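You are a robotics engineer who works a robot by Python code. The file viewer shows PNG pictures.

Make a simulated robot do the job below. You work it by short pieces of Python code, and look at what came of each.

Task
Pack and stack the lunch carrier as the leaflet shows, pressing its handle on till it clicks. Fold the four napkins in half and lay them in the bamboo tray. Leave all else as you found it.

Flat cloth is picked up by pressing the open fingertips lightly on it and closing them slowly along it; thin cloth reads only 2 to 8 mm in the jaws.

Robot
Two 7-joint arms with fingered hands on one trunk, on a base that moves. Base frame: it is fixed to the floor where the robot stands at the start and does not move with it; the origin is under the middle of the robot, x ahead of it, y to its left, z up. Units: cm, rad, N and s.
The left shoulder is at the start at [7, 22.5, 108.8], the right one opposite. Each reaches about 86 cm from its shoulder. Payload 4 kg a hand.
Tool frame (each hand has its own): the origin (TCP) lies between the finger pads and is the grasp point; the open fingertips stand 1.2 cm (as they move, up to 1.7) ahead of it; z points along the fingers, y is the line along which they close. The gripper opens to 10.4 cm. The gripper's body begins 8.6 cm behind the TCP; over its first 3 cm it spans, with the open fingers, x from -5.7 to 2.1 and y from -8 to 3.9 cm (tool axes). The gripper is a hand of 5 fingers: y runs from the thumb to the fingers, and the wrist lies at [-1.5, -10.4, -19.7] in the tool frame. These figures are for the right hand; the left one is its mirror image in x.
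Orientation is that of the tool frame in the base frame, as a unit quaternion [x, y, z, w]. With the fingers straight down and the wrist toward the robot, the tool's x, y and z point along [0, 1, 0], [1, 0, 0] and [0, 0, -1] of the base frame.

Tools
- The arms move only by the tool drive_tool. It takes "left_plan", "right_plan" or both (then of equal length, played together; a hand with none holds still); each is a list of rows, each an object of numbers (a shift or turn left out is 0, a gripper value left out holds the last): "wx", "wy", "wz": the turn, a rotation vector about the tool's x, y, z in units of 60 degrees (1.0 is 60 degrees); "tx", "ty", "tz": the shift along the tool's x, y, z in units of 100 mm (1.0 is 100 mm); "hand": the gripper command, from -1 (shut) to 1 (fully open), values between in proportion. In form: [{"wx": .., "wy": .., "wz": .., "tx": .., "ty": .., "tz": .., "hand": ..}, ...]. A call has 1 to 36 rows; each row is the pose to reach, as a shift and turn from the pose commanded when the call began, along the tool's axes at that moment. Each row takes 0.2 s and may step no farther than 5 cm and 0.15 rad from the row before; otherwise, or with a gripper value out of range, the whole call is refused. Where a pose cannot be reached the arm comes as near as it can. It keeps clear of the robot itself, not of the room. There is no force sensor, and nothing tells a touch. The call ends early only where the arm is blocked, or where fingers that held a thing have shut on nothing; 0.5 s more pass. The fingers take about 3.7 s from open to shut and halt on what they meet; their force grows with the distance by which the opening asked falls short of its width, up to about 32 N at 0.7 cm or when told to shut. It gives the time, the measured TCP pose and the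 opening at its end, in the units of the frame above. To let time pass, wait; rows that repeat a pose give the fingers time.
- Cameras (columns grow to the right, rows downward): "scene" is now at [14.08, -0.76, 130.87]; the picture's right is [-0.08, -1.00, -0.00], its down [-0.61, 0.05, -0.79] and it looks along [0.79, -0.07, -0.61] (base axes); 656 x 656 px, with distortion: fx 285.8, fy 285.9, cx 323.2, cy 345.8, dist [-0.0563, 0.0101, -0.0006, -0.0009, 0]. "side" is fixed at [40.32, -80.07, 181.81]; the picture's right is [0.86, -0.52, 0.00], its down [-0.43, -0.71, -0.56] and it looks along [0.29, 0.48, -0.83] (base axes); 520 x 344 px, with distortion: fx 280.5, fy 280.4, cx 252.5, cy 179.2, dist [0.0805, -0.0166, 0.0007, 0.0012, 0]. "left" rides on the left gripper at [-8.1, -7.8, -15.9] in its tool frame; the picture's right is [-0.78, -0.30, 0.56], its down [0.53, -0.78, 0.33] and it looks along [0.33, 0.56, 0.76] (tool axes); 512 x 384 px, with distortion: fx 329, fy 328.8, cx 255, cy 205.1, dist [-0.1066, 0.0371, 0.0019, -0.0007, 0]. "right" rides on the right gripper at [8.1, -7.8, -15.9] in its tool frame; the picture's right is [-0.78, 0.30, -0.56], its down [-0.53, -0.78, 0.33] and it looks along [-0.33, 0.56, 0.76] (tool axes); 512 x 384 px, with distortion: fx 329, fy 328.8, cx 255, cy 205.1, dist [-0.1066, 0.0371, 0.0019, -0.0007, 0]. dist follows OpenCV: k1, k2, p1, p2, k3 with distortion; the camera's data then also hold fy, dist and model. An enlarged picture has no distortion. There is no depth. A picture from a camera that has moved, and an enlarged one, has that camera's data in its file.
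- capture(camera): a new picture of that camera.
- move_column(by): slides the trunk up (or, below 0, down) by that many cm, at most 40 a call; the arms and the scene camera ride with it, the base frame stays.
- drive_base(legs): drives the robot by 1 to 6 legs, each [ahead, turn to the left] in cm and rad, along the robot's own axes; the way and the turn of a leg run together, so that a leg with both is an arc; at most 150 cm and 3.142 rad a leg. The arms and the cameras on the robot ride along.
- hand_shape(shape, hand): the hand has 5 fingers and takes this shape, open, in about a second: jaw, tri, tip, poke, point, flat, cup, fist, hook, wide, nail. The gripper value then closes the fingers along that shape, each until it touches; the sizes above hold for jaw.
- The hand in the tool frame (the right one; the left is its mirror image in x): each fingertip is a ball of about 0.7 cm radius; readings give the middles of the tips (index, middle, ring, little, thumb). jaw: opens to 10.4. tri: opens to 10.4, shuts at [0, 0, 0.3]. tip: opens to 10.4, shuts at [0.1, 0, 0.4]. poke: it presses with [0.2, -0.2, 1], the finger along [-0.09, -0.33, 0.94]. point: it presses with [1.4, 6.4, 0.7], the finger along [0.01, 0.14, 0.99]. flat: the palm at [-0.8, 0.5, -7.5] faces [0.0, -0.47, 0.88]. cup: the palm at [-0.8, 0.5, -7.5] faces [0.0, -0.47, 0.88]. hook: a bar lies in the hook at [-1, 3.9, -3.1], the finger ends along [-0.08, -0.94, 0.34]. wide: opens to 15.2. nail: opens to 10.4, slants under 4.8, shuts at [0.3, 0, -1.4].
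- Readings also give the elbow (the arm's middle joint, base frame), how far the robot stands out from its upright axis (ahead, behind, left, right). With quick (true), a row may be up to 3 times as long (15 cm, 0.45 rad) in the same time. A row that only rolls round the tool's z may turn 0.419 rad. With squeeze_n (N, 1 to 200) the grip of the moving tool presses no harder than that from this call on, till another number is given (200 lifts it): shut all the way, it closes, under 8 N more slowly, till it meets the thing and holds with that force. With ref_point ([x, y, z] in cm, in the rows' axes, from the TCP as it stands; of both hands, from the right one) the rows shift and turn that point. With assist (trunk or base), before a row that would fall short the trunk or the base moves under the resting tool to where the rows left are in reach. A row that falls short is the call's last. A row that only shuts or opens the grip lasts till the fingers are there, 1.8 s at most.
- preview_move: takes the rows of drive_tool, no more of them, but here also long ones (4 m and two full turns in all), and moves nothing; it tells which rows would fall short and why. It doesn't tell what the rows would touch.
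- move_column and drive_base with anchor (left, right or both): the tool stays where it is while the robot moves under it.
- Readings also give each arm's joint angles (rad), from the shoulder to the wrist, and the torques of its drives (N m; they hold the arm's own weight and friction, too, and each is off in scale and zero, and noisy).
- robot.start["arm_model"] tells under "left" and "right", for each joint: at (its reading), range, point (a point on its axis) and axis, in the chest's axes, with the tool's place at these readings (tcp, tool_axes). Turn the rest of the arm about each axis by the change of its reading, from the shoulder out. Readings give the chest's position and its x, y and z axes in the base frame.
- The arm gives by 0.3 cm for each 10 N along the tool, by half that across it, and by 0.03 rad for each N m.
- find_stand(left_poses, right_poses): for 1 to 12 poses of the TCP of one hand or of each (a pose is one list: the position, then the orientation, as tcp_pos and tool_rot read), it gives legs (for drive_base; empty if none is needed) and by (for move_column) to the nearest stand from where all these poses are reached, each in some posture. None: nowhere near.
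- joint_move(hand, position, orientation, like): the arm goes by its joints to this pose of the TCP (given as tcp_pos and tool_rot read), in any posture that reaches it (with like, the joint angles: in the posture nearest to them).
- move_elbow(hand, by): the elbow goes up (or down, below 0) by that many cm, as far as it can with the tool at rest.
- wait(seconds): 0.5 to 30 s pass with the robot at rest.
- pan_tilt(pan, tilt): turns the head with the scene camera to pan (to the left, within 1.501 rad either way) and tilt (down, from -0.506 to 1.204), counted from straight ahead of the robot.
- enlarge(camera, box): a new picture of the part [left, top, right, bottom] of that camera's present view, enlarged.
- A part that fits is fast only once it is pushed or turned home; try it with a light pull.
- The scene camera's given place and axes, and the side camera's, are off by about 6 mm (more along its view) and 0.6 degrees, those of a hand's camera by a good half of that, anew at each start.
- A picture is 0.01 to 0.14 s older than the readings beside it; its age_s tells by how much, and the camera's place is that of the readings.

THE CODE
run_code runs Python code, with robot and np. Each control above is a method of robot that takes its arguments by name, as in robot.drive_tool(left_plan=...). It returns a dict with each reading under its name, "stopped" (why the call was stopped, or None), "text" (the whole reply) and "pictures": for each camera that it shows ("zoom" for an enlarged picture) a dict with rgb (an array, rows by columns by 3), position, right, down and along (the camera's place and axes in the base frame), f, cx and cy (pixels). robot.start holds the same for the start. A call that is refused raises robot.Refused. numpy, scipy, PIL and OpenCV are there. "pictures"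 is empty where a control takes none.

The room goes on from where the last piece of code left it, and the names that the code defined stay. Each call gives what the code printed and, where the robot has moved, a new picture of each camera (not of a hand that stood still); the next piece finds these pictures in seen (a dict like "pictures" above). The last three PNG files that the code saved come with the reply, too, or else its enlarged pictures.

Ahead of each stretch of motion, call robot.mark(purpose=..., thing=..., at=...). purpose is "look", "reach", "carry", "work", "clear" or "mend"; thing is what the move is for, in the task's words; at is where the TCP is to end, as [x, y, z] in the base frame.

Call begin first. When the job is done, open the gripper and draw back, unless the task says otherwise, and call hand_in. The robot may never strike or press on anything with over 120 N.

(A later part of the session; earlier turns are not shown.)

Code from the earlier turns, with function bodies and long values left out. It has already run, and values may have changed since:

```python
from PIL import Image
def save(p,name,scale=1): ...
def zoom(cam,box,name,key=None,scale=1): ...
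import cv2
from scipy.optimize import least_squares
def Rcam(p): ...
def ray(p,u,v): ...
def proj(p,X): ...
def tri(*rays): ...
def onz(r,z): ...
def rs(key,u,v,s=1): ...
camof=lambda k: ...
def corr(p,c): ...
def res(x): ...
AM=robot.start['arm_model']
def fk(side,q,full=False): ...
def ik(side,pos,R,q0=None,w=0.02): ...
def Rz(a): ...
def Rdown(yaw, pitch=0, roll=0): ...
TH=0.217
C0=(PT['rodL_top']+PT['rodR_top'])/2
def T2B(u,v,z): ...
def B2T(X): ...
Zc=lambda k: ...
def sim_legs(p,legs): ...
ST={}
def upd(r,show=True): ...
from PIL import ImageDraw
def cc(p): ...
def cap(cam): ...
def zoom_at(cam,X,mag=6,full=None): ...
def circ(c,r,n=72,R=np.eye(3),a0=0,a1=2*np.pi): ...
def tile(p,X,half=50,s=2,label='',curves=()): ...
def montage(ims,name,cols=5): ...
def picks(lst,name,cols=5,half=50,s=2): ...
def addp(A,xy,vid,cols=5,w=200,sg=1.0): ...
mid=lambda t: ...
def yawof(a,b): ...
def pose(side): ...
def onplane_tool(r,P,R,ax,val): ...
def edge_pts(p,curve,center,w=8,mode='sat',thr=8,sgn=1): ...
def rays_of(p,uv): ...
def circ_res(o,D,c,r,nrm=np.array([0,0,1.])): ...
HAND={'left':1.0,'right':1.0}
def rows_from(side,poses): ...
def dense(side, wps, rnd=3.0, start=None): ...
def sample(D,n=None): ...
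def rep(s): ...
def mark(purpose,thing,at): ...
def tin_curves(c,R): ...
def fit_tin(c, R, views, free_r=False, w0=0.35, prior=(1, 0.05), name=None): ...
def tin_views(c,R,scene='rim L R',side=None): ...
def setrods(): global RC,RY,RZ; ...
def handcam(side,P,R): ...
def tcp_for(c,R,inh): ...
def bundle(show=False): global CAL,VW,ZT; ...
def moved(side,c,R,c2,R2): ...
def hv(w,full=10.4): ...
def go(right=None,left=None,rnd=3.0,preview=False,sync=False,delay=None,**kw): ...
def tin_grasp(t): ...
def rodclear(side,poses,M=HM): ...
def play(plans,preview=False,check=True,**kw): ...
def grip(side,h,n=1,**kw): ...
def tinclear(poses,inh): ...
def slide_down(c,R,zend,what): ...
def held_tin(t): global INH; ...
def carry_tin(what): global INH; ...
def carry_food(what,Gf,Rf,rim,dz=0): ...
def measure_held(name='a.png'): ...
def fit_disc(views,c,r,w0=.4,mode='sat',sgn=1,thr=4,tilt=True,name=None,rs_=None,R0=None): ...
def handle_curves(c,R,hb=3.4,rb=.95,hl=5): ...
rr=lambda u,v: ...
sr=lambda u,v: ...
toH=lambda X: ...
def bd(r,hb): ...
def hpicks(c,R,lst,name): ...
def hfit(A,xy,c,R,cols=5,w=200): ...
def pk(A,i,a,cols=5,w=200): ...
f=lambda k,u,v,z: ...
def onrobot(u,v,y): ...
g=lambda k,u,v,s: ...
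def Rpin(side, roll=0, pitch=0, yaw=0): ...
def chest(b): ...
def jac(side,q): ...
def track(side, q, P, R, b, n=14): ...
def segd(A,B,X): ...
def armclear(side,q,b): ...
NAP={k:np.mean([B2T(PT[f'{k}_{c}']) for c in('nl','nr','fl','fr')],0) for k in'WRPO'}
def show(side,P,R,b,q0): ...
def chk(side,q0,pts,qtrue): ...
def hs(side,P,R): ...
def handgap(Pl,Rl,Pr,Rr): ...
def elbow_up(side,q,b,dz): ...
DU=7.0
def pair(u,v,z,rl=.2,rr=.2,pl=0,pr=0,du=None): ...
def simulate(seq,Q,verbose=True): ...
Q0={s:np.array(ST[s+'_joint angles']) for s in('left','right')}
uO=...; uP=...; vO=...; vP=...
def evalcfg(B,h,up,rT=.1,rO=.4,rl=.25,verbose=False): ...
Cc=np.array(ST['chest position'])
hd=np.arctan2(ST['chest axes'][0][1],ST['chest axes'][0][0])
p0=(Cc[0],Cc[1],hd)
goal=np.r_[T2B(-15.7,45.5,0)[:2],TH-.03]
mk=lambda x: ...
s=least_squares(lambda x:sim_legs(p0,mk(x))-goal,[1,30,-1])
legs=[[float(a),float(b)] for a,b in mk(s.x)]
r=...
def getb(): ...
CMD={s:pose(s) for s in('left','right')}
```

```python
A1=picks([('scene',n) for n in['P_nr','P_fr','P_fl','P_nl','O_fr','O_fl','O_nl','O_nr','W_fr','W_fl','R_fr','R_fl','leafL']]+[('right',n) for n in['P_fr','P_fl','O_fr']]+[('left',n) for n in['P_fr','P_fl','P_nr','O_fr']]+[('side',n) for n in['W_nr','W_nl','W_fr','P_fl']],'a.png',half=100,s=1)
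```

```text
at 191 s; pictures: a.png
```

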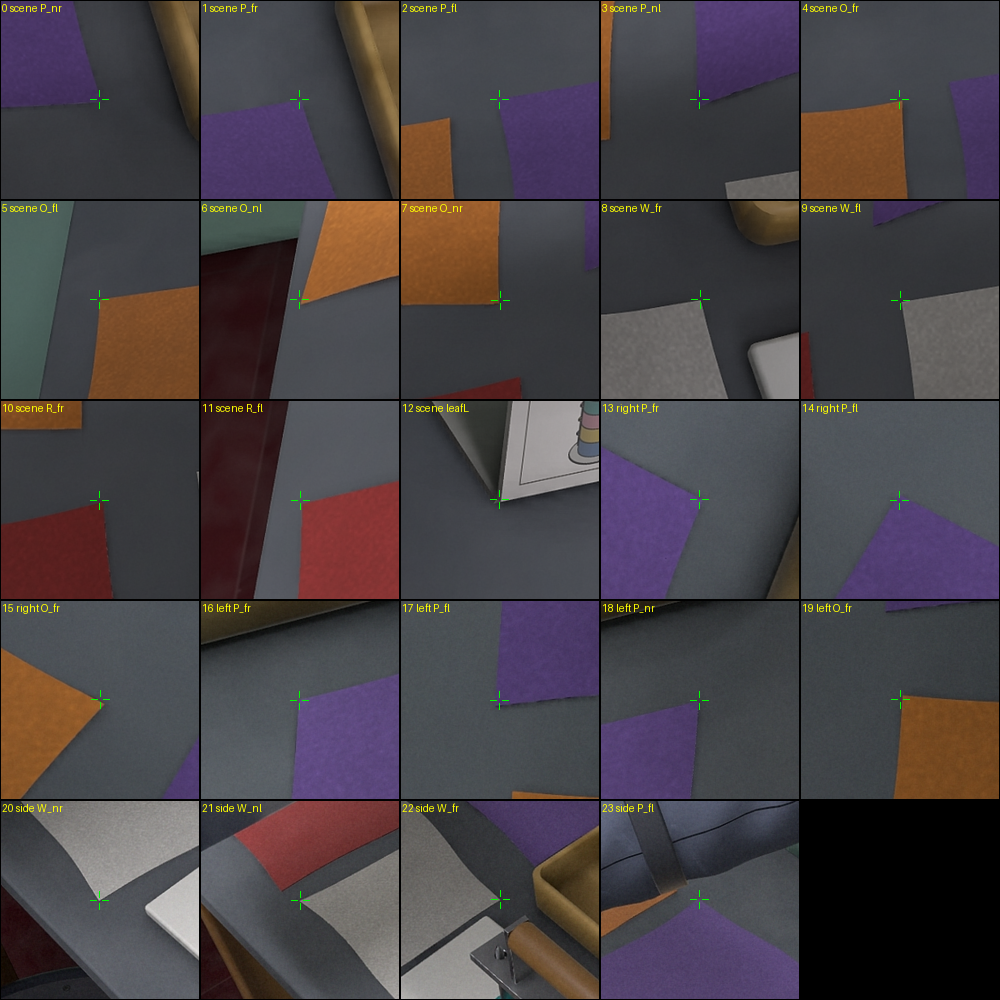

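```python
def topview(p,u0,u1,v0,v1,z,s=12,grid=5):
    us=np.arange(u1,u0,-1/s);vs=np.arange(v1,v0,-1/s);U,V=np.meshgrid(us,vs,indexing='ij')
    X=C0+np.c_[U.ravel(),V.ravel(),np.full(U.size,z)]@Rz(TH).T;uv=proj(cc(p),X).astype(np.float32)
    im=cv2.remap(p['rgb'],uv[:,0].reshape(U.shape),uv[:,1].reshape(U.shape),cv2.INTER_CUBIC)
    raw=im.copy();im=Image.fromarray(im);d=ImageDraw.Draw(im)
    if grid:
        for u in np.arange(np.ceil(u0/grid)*grid,u1,grid):
            d.text((1,(u1-u)*s-5),str(int(u)),fill=(255,255,0))
            for v in np.arange(np.ceil(v0/grid)*grid,v1,grid): x,y=(v1-v)*s,(u1-u)*s;d.rectangle([x-.5,y-.5,x+.5,y+.5],fill=(0,255,0))
        for v in np.arange(np.ceil(v0/grid)*grid,v1,grid): d.text(((v1-v)*s-5,1),str(int(v)),fill=(255,255,0))
    return im,raw
p=zoom_at('scene',T2B(22,52,78),2.2)
im,raw=topview(p,-6,52,5,86,78.03);im.save('a.png')
hsv=cv2.cvtColor(raw,cv2.COLOR_RGB2HSV)
for k,(lo,hi) in{'P':(120,150),'O':(8,22)}.items():
    m=(hsv[...,0]>lo)&(hsv[...,0]<hi)&(hsv[...,1]>70);n,lab,st,cen=cv2.connectedComponentsWithStats(m.astype(np.uint8))
    i=lab[int((52-NAP[k][0])*12),int((86-NAP[k][1])*12)];m=lab==i
    print(k,'centroid',52-cen[i][1]/12,86-cen[i][0]/12,[(u,(86-np.where(m[int((52-u)*12)])[0][[0,-1]]/12).round(1).tolist()) for u in(22,26,30,34,38,42)])
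b=getb();Q0={s:np.array(ST[s+'_joint angles']) for s in('left','right')}
rl,rT,rO=.12,.1,.4
seq=[('P above',b,pair(uP,vP,90,rl,rT)),('P',b,pair(uP,vP,79,rl,rT)),('P lift',b,pair(uP,vP,90,rl,rT)),('rim',b,pair(33.7,28,90,rl,rT)),('T',b,pair(33.7,16.5,80.4,rl,rT)),('up',b,pair(33.7,16,88,rl,rT))]
Q=simulate(seq,Q0);print(Q)
```

```text
P centroid 32.7158526781228 43.191879208119786 [(22, [55.3, 31.7]), (26, [55.2, 31.5]), (30, [55.3, 31.1]), (34, [55.1, 30.8]), (38, [54.8, 31.1]), (42, [55.0, 31.4])]
O centroid 32.61886969635475 69.88453939907605 [(22, [82.7, 58.8]), (26, [82.3, 58.4]), (30, [82.2, 57.8]), (34, [81.8, 57.4]), (38, [81.3, 57.5]), (42, [81.2, 57.6])]
P above   | l e0.0 mg0.47(j4) j4 1.97 cl47 el[ 20.  84. 116.] | r e0.0 mg0.39(j4) j4 1.38 cl10 el[ 19.  10. 116.] gap5.5
P         | l e0.0 mg0.56(j4) j4 1.76 cl46 el[ 18.  82. 110.] | r e0.0 mg0.76(j2) j4 1.16 cl9 el[ 18.  13. 110.] gap5.5
P lift    | l e0.0 mg0.54(j4) j4 1.97 cl46 el[ 20.  84. 116.] | r e0.0 mg0.77(j2) j4 1.38 cl9 el[ 19.  10. 116.] gap5.5
rim       | l e0.0 mg0.52(j2) j4 1.59 cl35 el[ 23.  69. 115.] | r e0.0 mg0.89(j2) j4 1.34 cl7 el[ 14.   2. 116.] gap5.5
T         | l e0.0 mg0.10(j2) j4 0.95 cl26 el[ 18.  56. 109.] | r e0.0 mg0.76(j5) j4 0.99 cl3 el[ 12.   2. 112.] gap5.5
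up        | l e0.0 mg0.11(j2) j4 1.11 cl26 el[ 20.  57. 113.] | r e0.0 mg0.76(j5) j4 1.16 cl3 el[ 11.  -1. 116.] gap5.5
{'left': array([ 1.237, -0.271, -1.682,  1.111,  1.251, -0.76 , -0.137]), 'right': array([ 1.21 ,  0.851, -1.463,  1.16 ,  2.081, -1.127, -1.555])}
at 193 s; pictures: a.png
```

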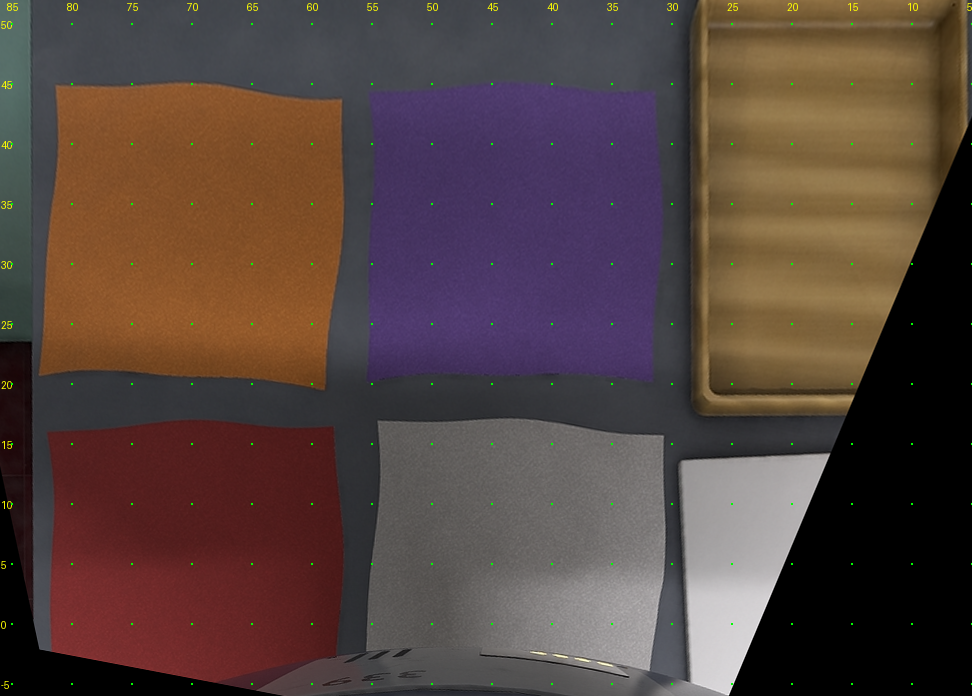

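```python
RT=Rz(TH)
def W(ps,s): return C0+RT@ps[s][0],RT@ps[s][1]
def pair(u,v,z,rl=.12,rr=.1,pl=0,pr=0,yaw=0,du=None):
    du=du or DU;d=Rz(yaw)@np.array([du,0,0]);c=np.array([u,v,z],float)
    return {'left':(c-d,Rpin('left',rl,pl,yaw)),'right':(c+d,Rpin('right',rr,pr,yaw))}
def simplan(plans,b=None):
    b=b or getb();C,Rc=chest(b);n=max(len(v) for v in plans.values());out={}
    pl={s:v+[v[-1]]*(n-len(v)) for s,v in plans.items()}
    for s,v in pl.items():
        q=np.array(ST[s+'_joint angles']);rg=np.array(AM[s]['range']);cl=99;mg=(9,);E=0;j6=9
        for P,R,h in v:
            q,e,tr=track(s,q,B2T(P),RT.T@R,b,n=1);E=max(E,e);cl=min(cl,armclear(s,q,b)[0]);m=np.minimum(q-rg[:,0],rg[:,1]-q);mg=min(mg,(round(float(m.min()),2),int(m.argmin()+1)));j6=min(j6,abs(q[5]))
        print('  sim',s,'clear',round(cl,1),'margin',mg,'j6min',round(j6,2),'err',round(E,2),'q',q.round(2));out[s]=cl
    if len(pl)==2:
        out['gap']=min(handgap(a[0],a[1],c[0],c[1]) for a,c in zip(pl['left'],pl['right']));print('  hand gap',round(out['gap'],1))
    return out
def both(wps,rnd=3,run=True,minclear=2.5,**kw):
    # wps: (pair, hand, vmax); both hands keep step with each other
    Ds={s:dense(s,[(*W(ps,s),h,v) for ps,h,v in wps],rnd) for s in('left','right')}
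    n=max(int(np.ceil(D[1][-1])) for D in Ds.values());pl={s:sample(D,n) for s,D in Ds.items()}
    o=simplan(pl)
    if not run: return play(pl,preview=True)
    assert o['right']>minclear and o['gap']>1.0
    return play(pl,**kw)
uP,vP,yP=32.7,43.2,-.02
wps=[(pair(uP,vP,92,yaw=yP),hv(5.5),4.5),(pair(uP,vP,80.2,yaw=yP),hv(5.5),3)]
both(wps,rnd=6,run=False)
```

```text
sim left clear 46.5 margin (0.48, 4) j6min 0.58 err 0.0 q [ 1.15  0.52 -1.8   1.77  1.13 -0.58 -0.24]
  sim right clear 9.1 margin (0.36, 6) j6min 0.75 err 0.0 q [ 1.13  0.37 -1.6   1.18  1.76 -0.75 -1.04]
  hand gap 2.9
18 rows; every row is in reach
left fingertips at the last pose, as now bent (base frame): [[80.8, 18.4, 79.9], [82.5, 18.6, 80.0], [84.0, 18.9, 80.5], [85.3, 19.5, 82.6], [79.1, 30.1, 80.1]]
right fingertips at the last pose, as now bent (base frame): [[92.4, 32.2, 79.8], [94.0, 33.0, 79.9], [95.5, 33.3, 80.5], [96.9, 33.4, 82.6], [95.1, 21.2, 80.0]]
at 195 s; pictures: scene, side
```

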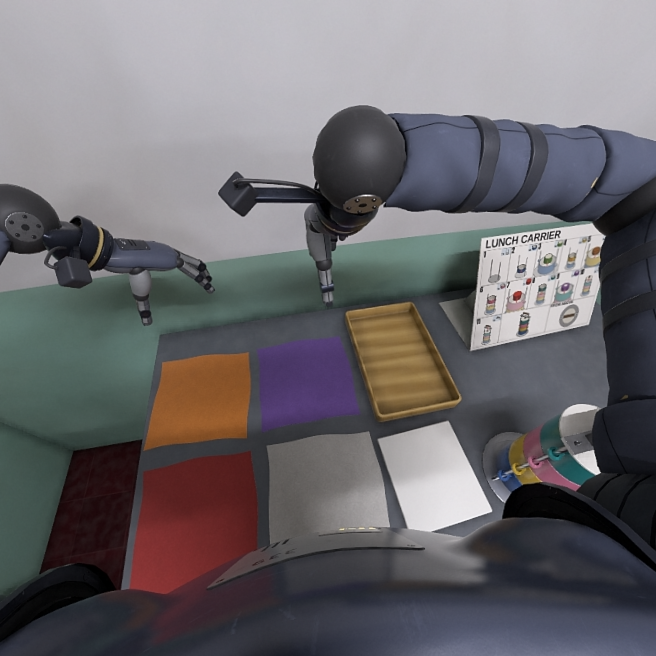

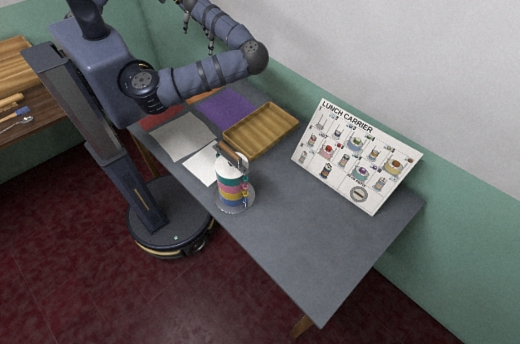

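```python
mark('reach','purple napkin',T2B(uP,vP,79))
both(wps,rnd=6)
def tips(s):
    P,R=pose(s);return B2T(P+np.array(ST[s+'_fingertips'])@R.T)
for s in('left','right'): print(tips(s))
```

```text
sim left clear 46.5 margin (0.48, 4) j6min 0.58 err 0.0 q [ 1.15  0.52 -1.8   1.77  1.13 -0.58 -0.24]
  sim right clear 9.1 margin (0.36, 6) j6min 0.75 err 0.0 q [ 1.13  0.37 -1.6   1.18  1.76 -0.75 -1.04]
  hand gap 2.9
left t 199.3 at [80.27 24.17 80.19] err [ 0.002 -0.042 -0.01 ] rot err [ 0.     0.001 -0.002] open 5.62 q [1.14, 0.522, -1.789, 1.772, 1.131, -0.59, -0.251] chest z 123.5
right t 199.3 at [93.99 26.95 80.26] err [-0.007 -0.002  0.06 ] rot err [ 0. -0. -0.] open 5.54 q [1.133, 0.374, -1.588, 1.189, 1.756, -0.759, -1.033] chest z 123.5
[[25.04  39.892 79.797]
 [26.713 39.695 79.926]
 [28.317 39.789 80.43 ]
 [29.738 39.506 81.889]
 [25.809 46.897 79.904]]
[[39.238 46.429 79.756]
 [40.907 46.585 79.984]
 [42.399 46.625 80.546]
 [43.837 46.785 81.877]
 [39.679 39.489 79.954]]
at 199 s; pictures: scene, right, left, side
```

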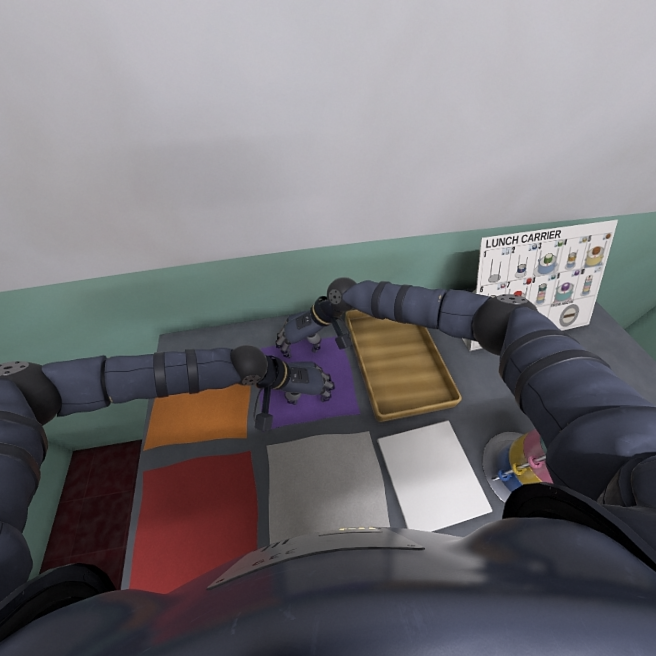

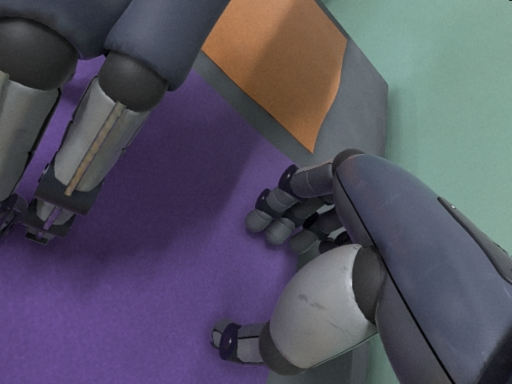

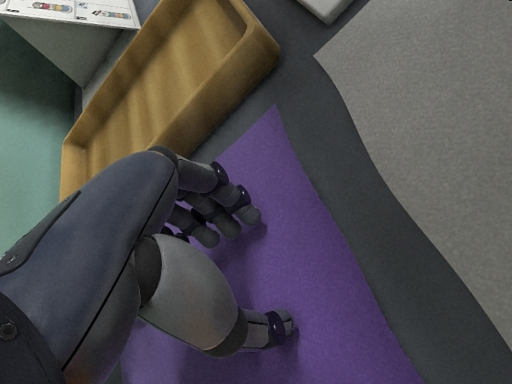

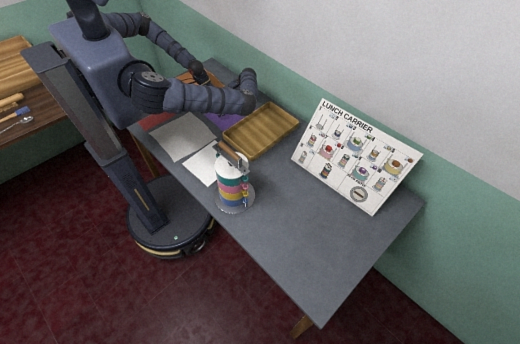

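```python
TQ={s:np.array(ST[s+'_joint torques']) for s in('left','right')}
def rowsboth(lst,**kw):
    return play({s:[(*W(ps,s),h) for ps,h in lst] for s in('left','right')},**kw)
rowsboth([(pair(uP,vP,z,yaw=yP),hv(5.5)) for z in(79.7,79.3,79.0,78.8)])
for s in('left','right'): print(tips(s),np.array(ST[s+'_joint torques'])-TQ[s])
```

```text
left t 200.6 at [80.18 24.05 79.28] err [-0.088 -0.162  0.48 ] rot err [-0.008 -0.001 -0.003] open 5.56 q [1.121, 0.515, -1.794, 1.747, 1.127, -0.569, -0.267] chest z 123.52
right t 200.6 at [94.01 27.05 79.24] err [0.013 0.098 0.44 ] rot err [ 0.006 -0.002 -0.   ] open 5.56 q [1.107, 0.36, -1.576, 1.152, 1.761, -0.752, -1.07] chest z 123.52
[[24.926 39.792 78.914]
 [26.598 39.595 79.047]
 [28.202 39.692 79.551]
 [29.621 39.421 81.014]
 [25.697 46.797 78.964]] [-3.42  1.08 -3.24 -0.08 -0.27 -0.9   0.03]
[[39.279 46.525 78.754]
 [40.948 46.68  78.987]
 [42.438 46.717 79.554]
 [43.872 46.87  80.889]
 [39.722 39.584 78.914]] [-2.8   0.07 -2.17 -0.61 -0.46 -0.4  -0.05]
at 201 s; pictures: scene, right, left, side
```

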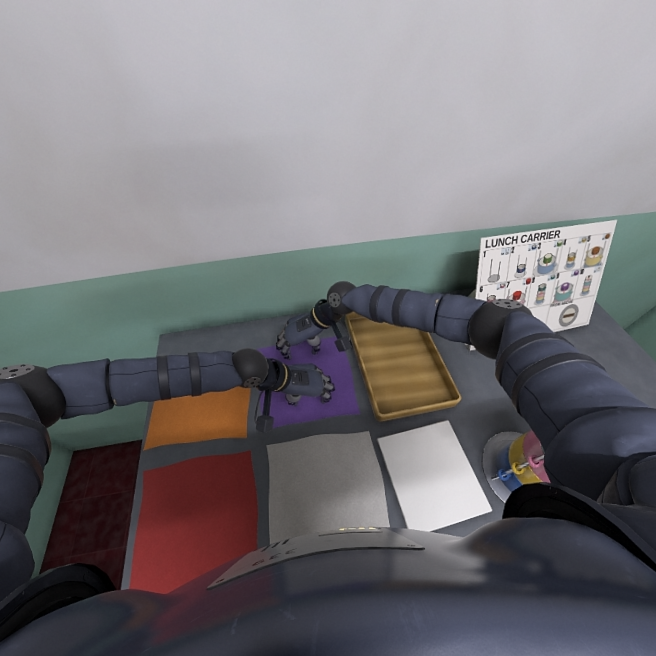

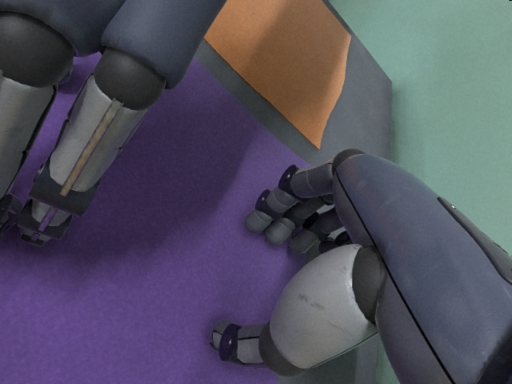

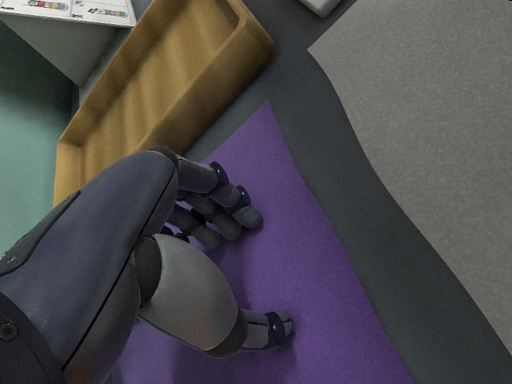

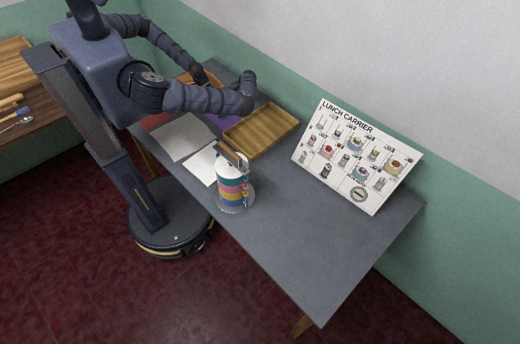

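```python
mark('work','purple napkin',T2B(uP,vP,79))
rowsboth([(pair(uP,vP,78.92,yaw=yP),hv(w)) for w in np.linspace(5.1,0,13)]+[(pair(uP,vP,78.92,yaw=yP),-1)]*2,squeeze_n=12)
for s in('left','right'): print(tips(s),np.array(ST[s+'_joint torques'])-TQ[s])
save(zoom_at('scene',T2B(uP,vP,80),4),'a.png')
```

```text
STOPPED: stopped in row 15 (left hand): the held thing left the tool; the commanded pose is now the measured one
t: 205.9
left_tcp_pos: [80.34, 23.97, 79.38]
left_tool_rot: [0.993, 0.097, 0.06, -0.001]
left_opening: 0.0
left_shape: jaw
left_fingertips: [[-0.68, 0.48, 0.53], [1.03, 0.19, 0.43], [2.71, -0.04, 0.01], [4.21, 0.16, -1.27], [0.09, -0.21, 0.31]]
left_joint angles: [1.122, 0.515, -1.791, 1.751, 1.126, -0.571, -0.265]
left_joint torques: [17.37, 2.37, 7.46, 3.01, -0.11, 0.96, 0.29]
left_elbow: [64.8, 60.3, 110.2]
right_tcp_pos: [94.1, 27.07, 79.24]
right_tool_rot: [-0.098, 0.994, 0.008, 0.05]
right
left t 205.9 at [80.34 23.97 79.38] err [ 0.072 -0.242  0.46 ] rot err [-0.01  -0.002 -0.003] open 0.0 q [1.122, 0.515, -1.791, 1.751, 1.126, -0.571, -0.265] chest z 123.49
right t 205.9 at [94.1  27.07 79.24] err [0.103 0.118 0.32 ] rot err [ 0.006  0.    -0.   ] open 0.32 q [1.108, 0.36, -1.574, 1.154, 1.759, -0.754, -1.066] chest z 123.49
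Traceback (most recent call last):
  File "code96", line 2, in <module>
    rowsboth([(pair(uP,vP,78.92,yaw=yP),hv(w)) for w in np.linspace(5.1,0,13)]+[(pair(uP,vP,78.92,yaw=yP),-1)]*2,squeeze_n=12)
    ~~~~~~~~^^^^^^^^^^^^^^^^^^^^^^^^^^^^^^^^^^^^^^^^^^^^^^^^^^^^^^^^^^^^^^^^^^^^^^^^^^^^^^^^^^^^^^^^^^^^^^^^^^^^^^^^^^^^^^^^^^
  File "code95", line 3, in rowsboth
    return play({s:[(*W(ps,s),h) for ps,h in lst] for s in('left','right')},**kw)
  File "code37", line 22, in play
    raise RuntimeError('call ended short')
RuntimeError: call ended short
at 206 s; pictures: scene, right, left, side
```

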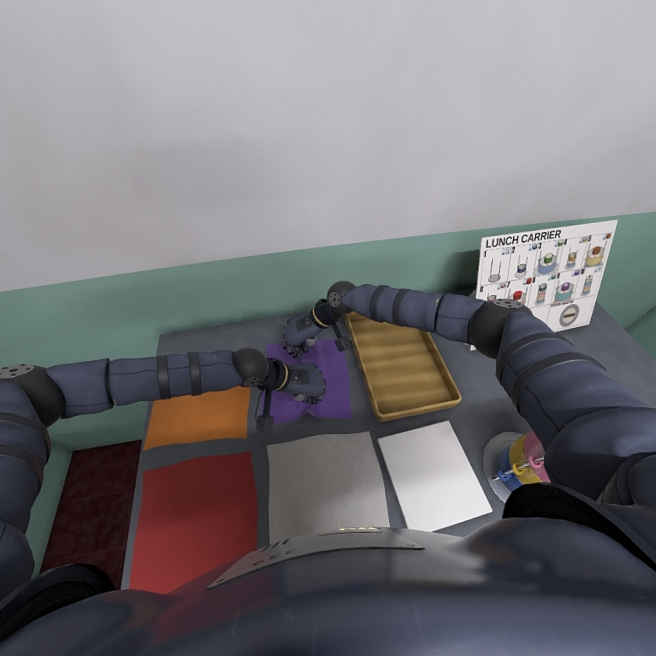

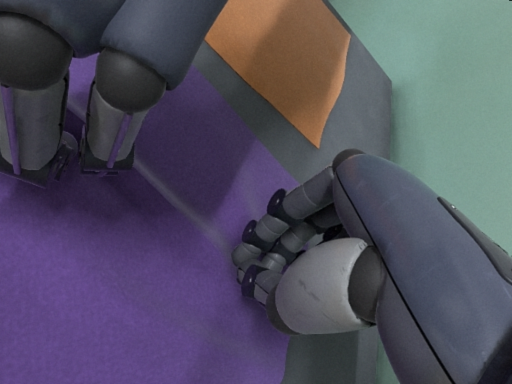

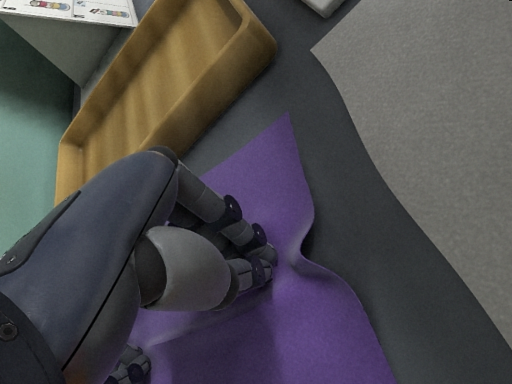

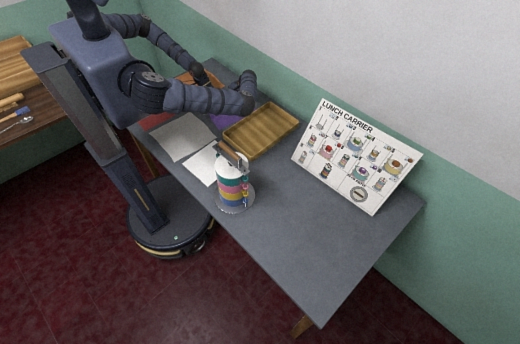

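```python
def bright(p,g=.6):
    q=dict(p);q['rgb']=(255*(p['rgb']/255.)**g).astype(np.uint8);return q
print(ST['left_fingertips'],ST['right_fingertips'])
save(bright(zoom_at('scene',T2B(uP,vP,80),5)),'a.png',1.4)
save(bright(zoom_at('left',CMD['left'][0],2.5)),'b.png',1.8)
save(bright(zoom_at('right',CMD['right'][0],2.0)),'c.png',1.8)
```

```text
[[-0.68, 0.48, 0.53], [1.03, 0.19, 0.43], [2.71, -0.04, 0.01], [4.21, 0.16, -1.27], [0.09, -0.21, 0.31]] [[0.63, 0.83, 0.28], [-1.21, 0.65, 0.37], [-2.71, 0.5, 0.03], [-4.34, 0.71, -1.21], [0.04, -0.08, -0.02]]
at 209 s; pictures: a.png, b.png, c.png
```

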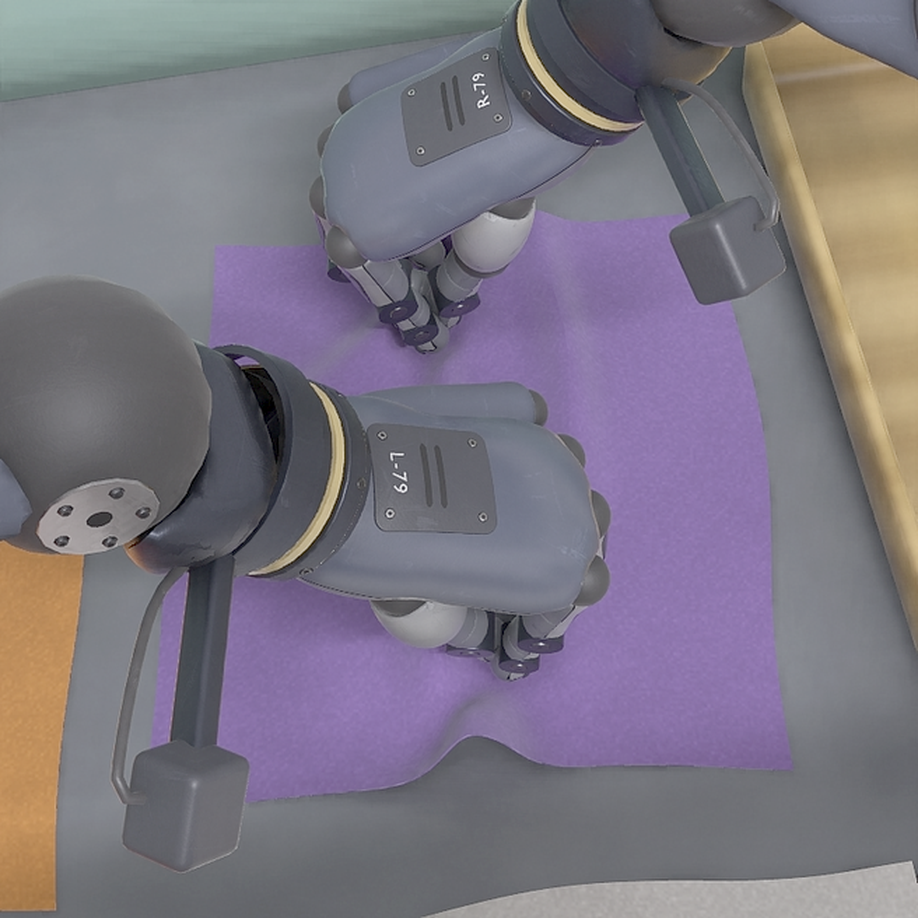

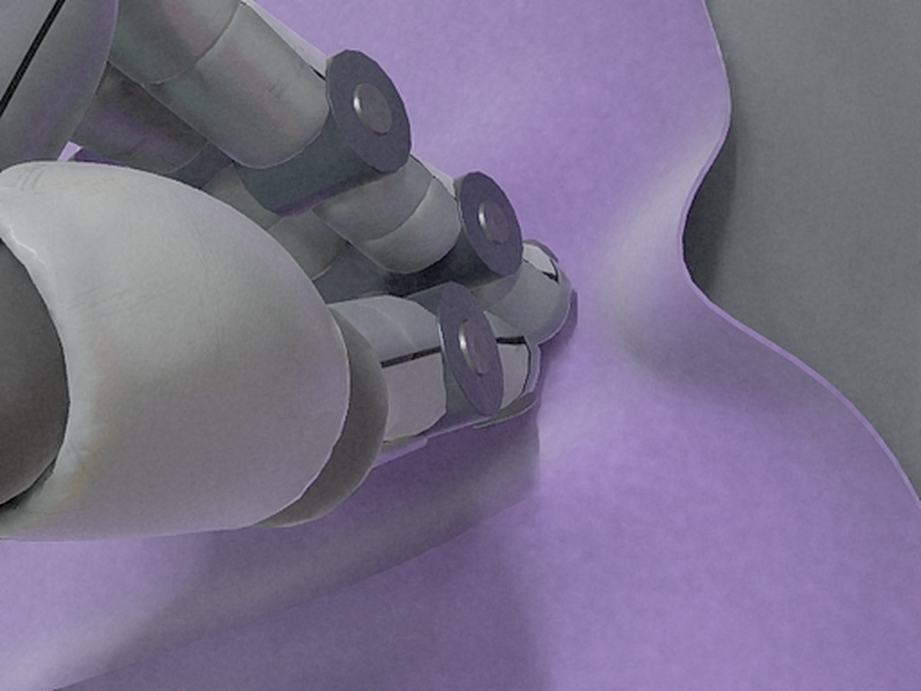

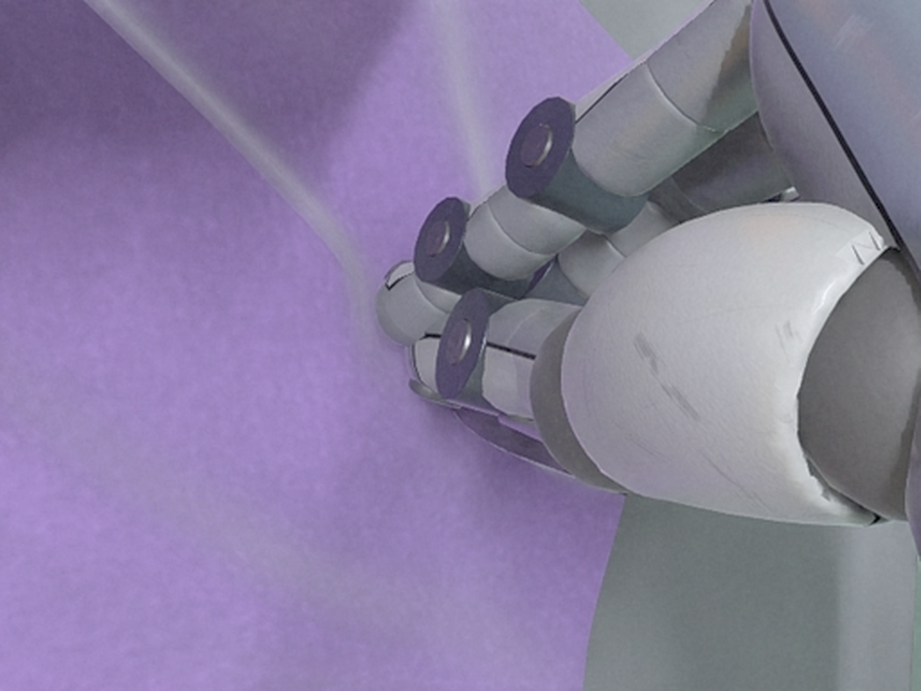

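```python
HAND['left']=HAND['right']=-1
mark('mend','purple napkin',T2B(uP,vP,82))
rowsboth([(pair(uP,vP,z,yaw=yP),-1) for z in(79.8,80.6,81.4,82)])
print(ST['left_fingertips'],ST['right_fingertips'])
save(bright(zoom_at('scene',T2B(uP,vP,80),5)),'a.png',1.4)
save(bright(cap('left')),'b.png',1.6)
save(bright(cap('right')),'c.png',1.6)
```

```text
left t 210.4 at [80.26 24.25 81.96] err [-0.008  0.038 -0.04 ] rot err [ 0.003 -0.002 -0.004] open 0.0 q [1.162, 0.539, -1.77, 1.813, 1.134, -0.625, -0.234] chest z 123.5
right t 210.4 at [93.99 26.97 81.92] err [-0.007  0.018 -0.08 ] rot err [-0.004 -0.003 -0.001] open 0.0 q [1.154, 0.391, -1.576, 1.23, 1.731, -0.78, -0.986] chest z 123.5
[[-0.74, 0.42, 0.45], [1.04, 0.37, 0.4], [2.69, 0.24, -0.05], [4.19, 0.51, -1.21], [0.09, -0.57, 0.26]] [[0.57, 0.41, 0.51], [-1.11, 0.09, 0.44], [-2.68, 0.22, 0.04], [-4.2, 0.5, -1.19], [-0.17, -0.45, 0.29]]
at 211 s; pictures: scene, right, left, side, a.png, b.png, c.png
```

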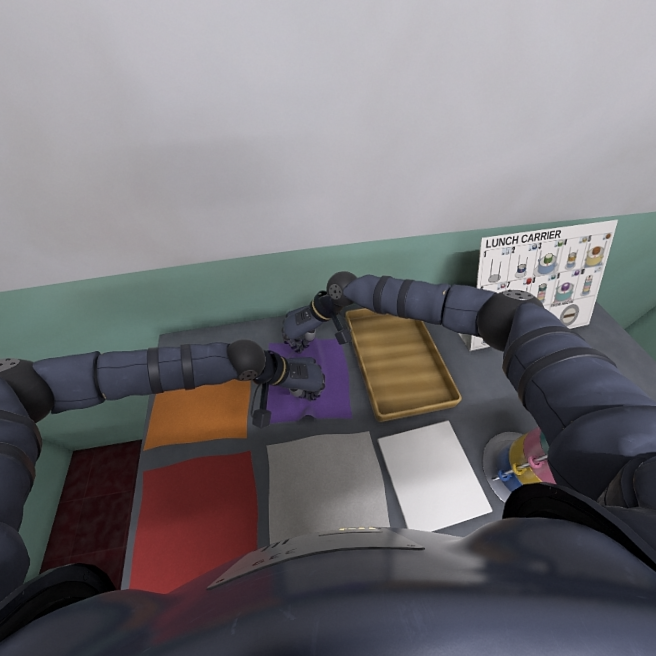

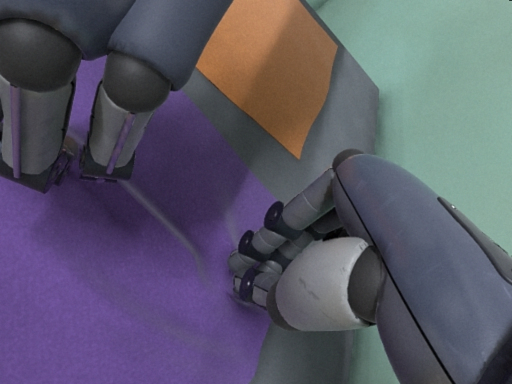

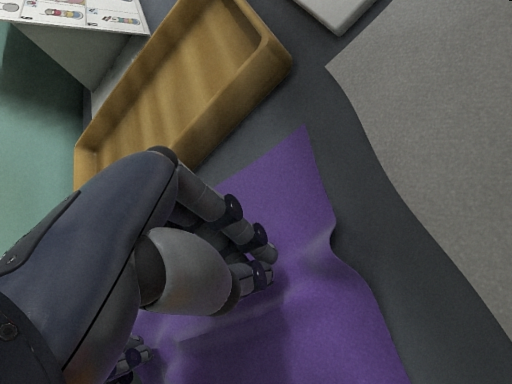

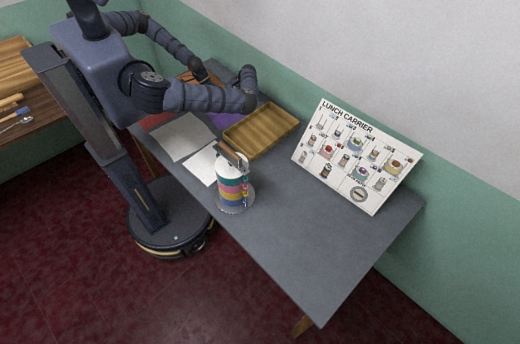

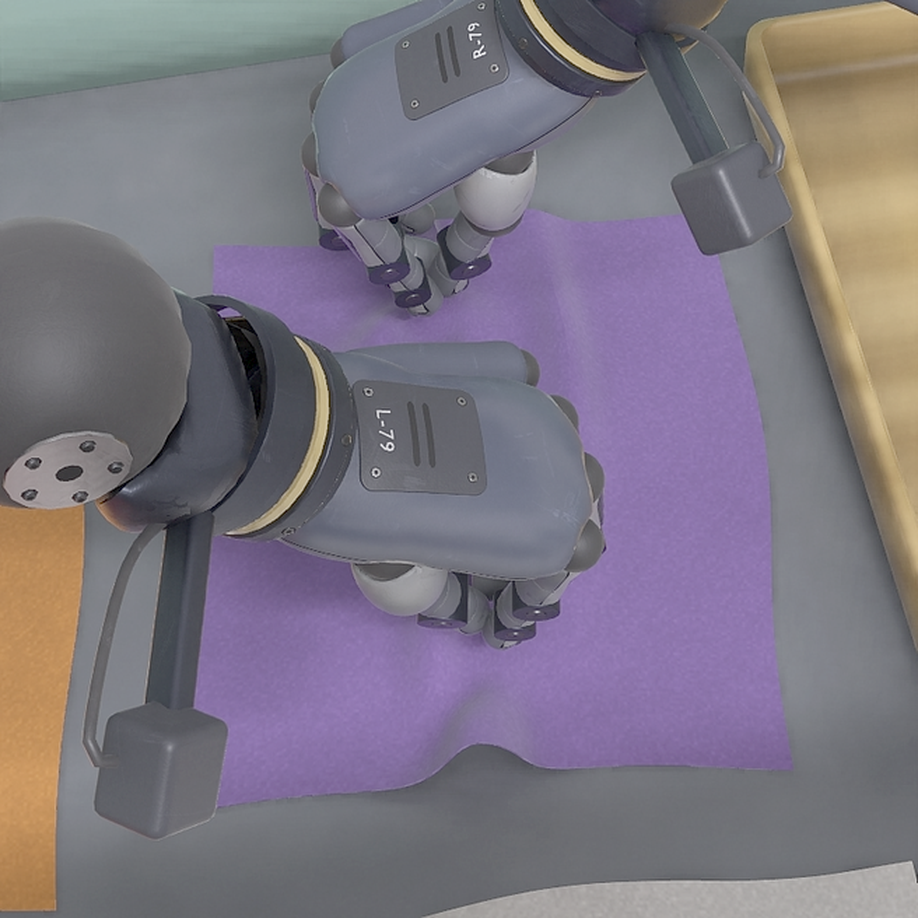

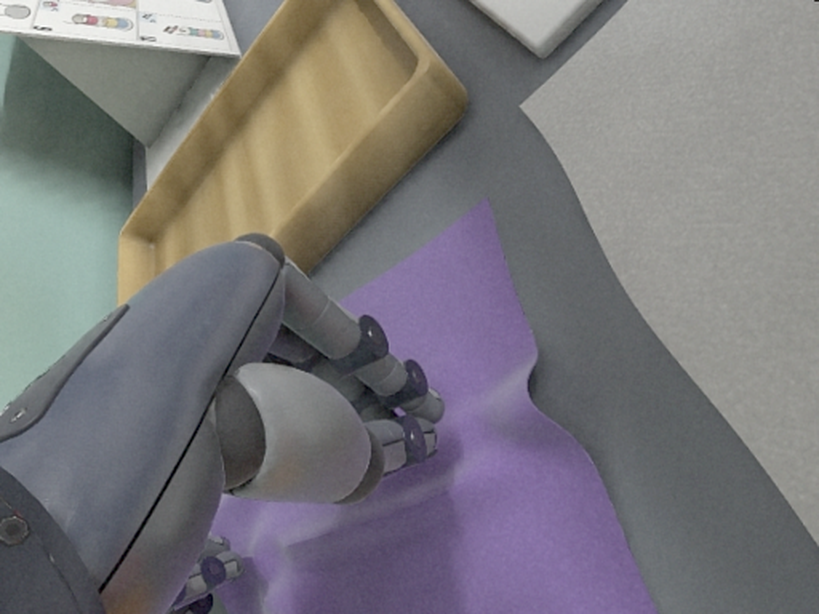

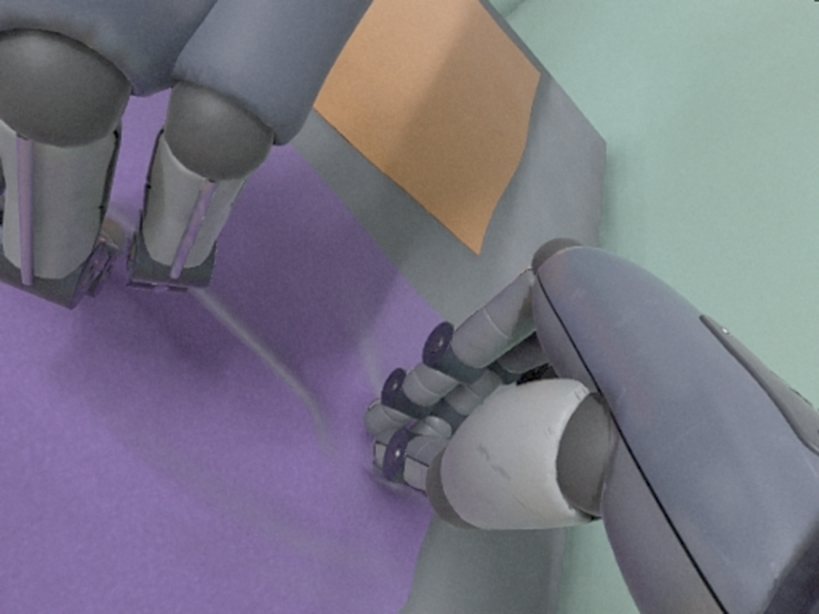

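```python
ims=[]
for p in(zoom_at('scene',T2B(uP,vP,80),4),cap('left'),cap('right'),zoom_at('side',T2B(uP,vP,78),6)):
    im,raw=topview(bright(p,.7),17,48,28,59,78.05,s=16,grid=2);ims.append(im)
montage(ims,'a.png',2)
```

```text
at 214 s; pictures: a.png
```

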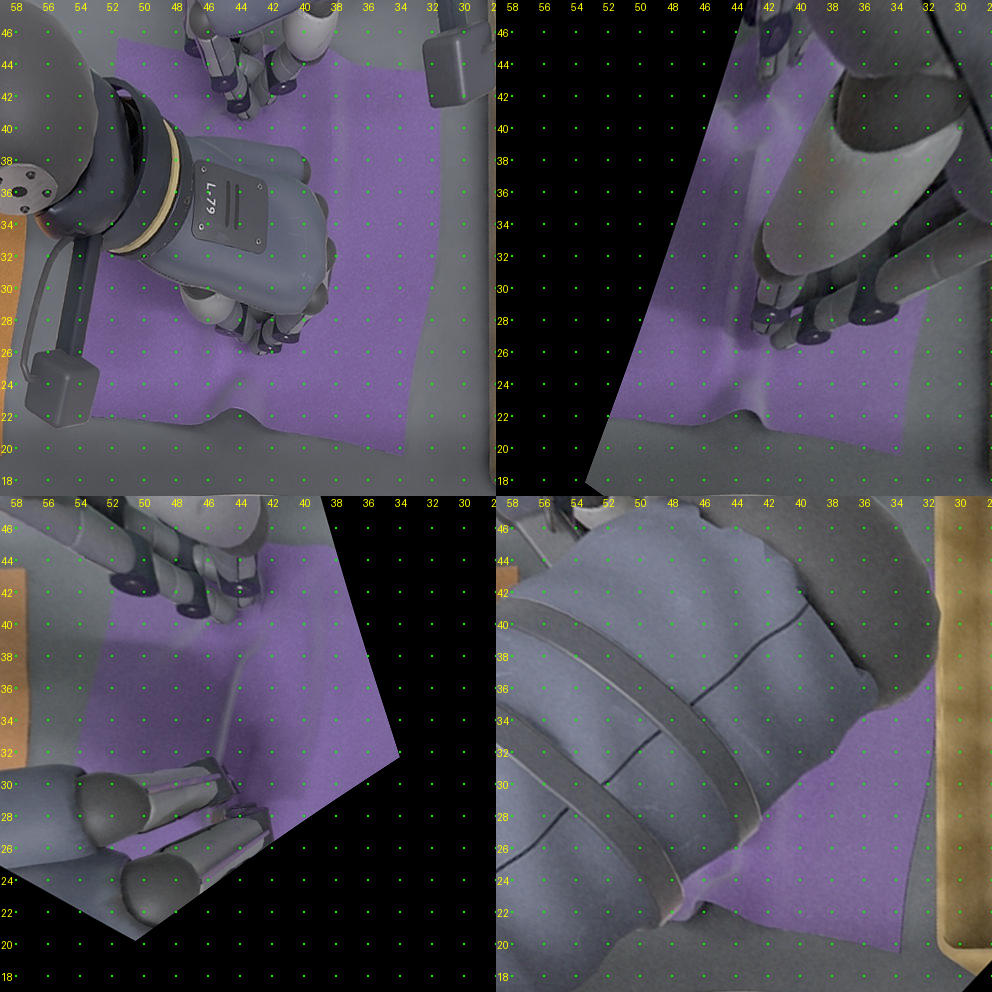

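```python
uP,vP,yP=32.6,43.0,-.155
def pit(w): return -min(.05,max(0,.12/(w+1.4)-.011))
def rows2(lst,**kw):
    return play({s:[(*W(ps,s),h[i] if isinstance(h,tuple) else h) for ps,h in lst] for i,s in enumerate(('left','right'))},**kw)
def pp(u,v,z,w,yaw,rl=0,rr=0): return pair(u,v,z,rl,rr,pit(w),pit(w),yaw)
mark('mend','purple napkin',T2B(uP,vP,79))
lst=[]
for t in np.linspace(0,1,11)[1:]:
    e=min(1,t*1.3);lst.append((pair(32.7+(uP-32.7)*e,43.2+(vP-43.2)*e,82-.6*t,.12*(1-e),.1*(1-e),0,0,-.02+(yP+.02)*e),(hv(5.6),hv(6.2))))
lst+=[(pp(uP,vP,z,6,yP),(hv(5.6),hv(6.2))) for z in(80.8,80.1,79.5,79.1,78.8,78.65)]
rows2(lst)
for s in('left','right'): print(tips(s))
rows2([(pp(uP,vP,78.65,w,yP),(hv(w*5.6/6),hv(w*6.2/6))) for w in np.linspace(5.7,3,8)])
for s in('left','right'): print(tips(s))
save(bright(zoom_at('scene',T2B(uP,vP,80),5)),'a.png',1.4)
save(bright(zoom_at('left',CMD['left'][0],2.0)),'b.png',1.6)
save(bright(zoom_at('right',CMD['right'][0],2.0)),'c.png',1.6)
```

```text
left t 217.5 at [80.02 24.78 79.18] err [-0.071 -0.152  0.53 ] rot err [-0.011 -0.003 -0.   ] open 5.54 q [1.145, 0.487, -1.782, 1.62, 1.592, -0.644, -0.721] chest z 123.51
right t 217.5 at [94.08 25.89 79.17] err [0.016 0.091 0.52 ] rot err [ 0.009 -0.004 -0.   ] open 6.05 q [1.108, 0.375, -1.576, 1.138, 1.78, -0.764, -0.934] chest z 123.51
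[[24.489 40.645 78.78 ]
 [26.157 40.375 78.963]
 [27.689 39.945 79.207]
 [29.236 39.629 80.35 ]
 [26.076 47.624 78.837]]
[[39.588 45.796 78.822]
 [41.173 45.447 78.799]
 [42.851 45.315 79.206]
 [44.312 45.243 80.553]
 [38.968 38.139 78.935]]
left t 220.0 at [80.06 24.5  79.25] err [-0.031 -0.432  0.6  ] rot err [-0.016  0.001  0.004] open 2.81 q [1.15, 0.478, -1.784, 1.62, 1.58, -0.649, -0.696] chest z 123.5
right t 220.0 at [94.05 26.25 79.18] err [-0.014  0.451  0.53 ] rot err [ 0.012  0.001 -0.002] open 2.78 q [1.114, 0.365, -1.581, 1.134, 1.772, -0.764, -0.916] chest z 123.5
[[24.571 41.156 78.821]
 [26.32  41.548 78.958]
 [27.919 41.284 79.224]
 [29.5   40.892 80.411]
 [25.541 44.205 79.33 ]]
[[39.33  44.824 78.771]
 [41.048 44.289 78.851]
 [42.562 43.746 79.152]
 [44.103 43.821 80.321]
 [39.4   41.615 79.283]]
at 221 s; pictures: scene, right, left, side, a.png, b.png, c.png
```

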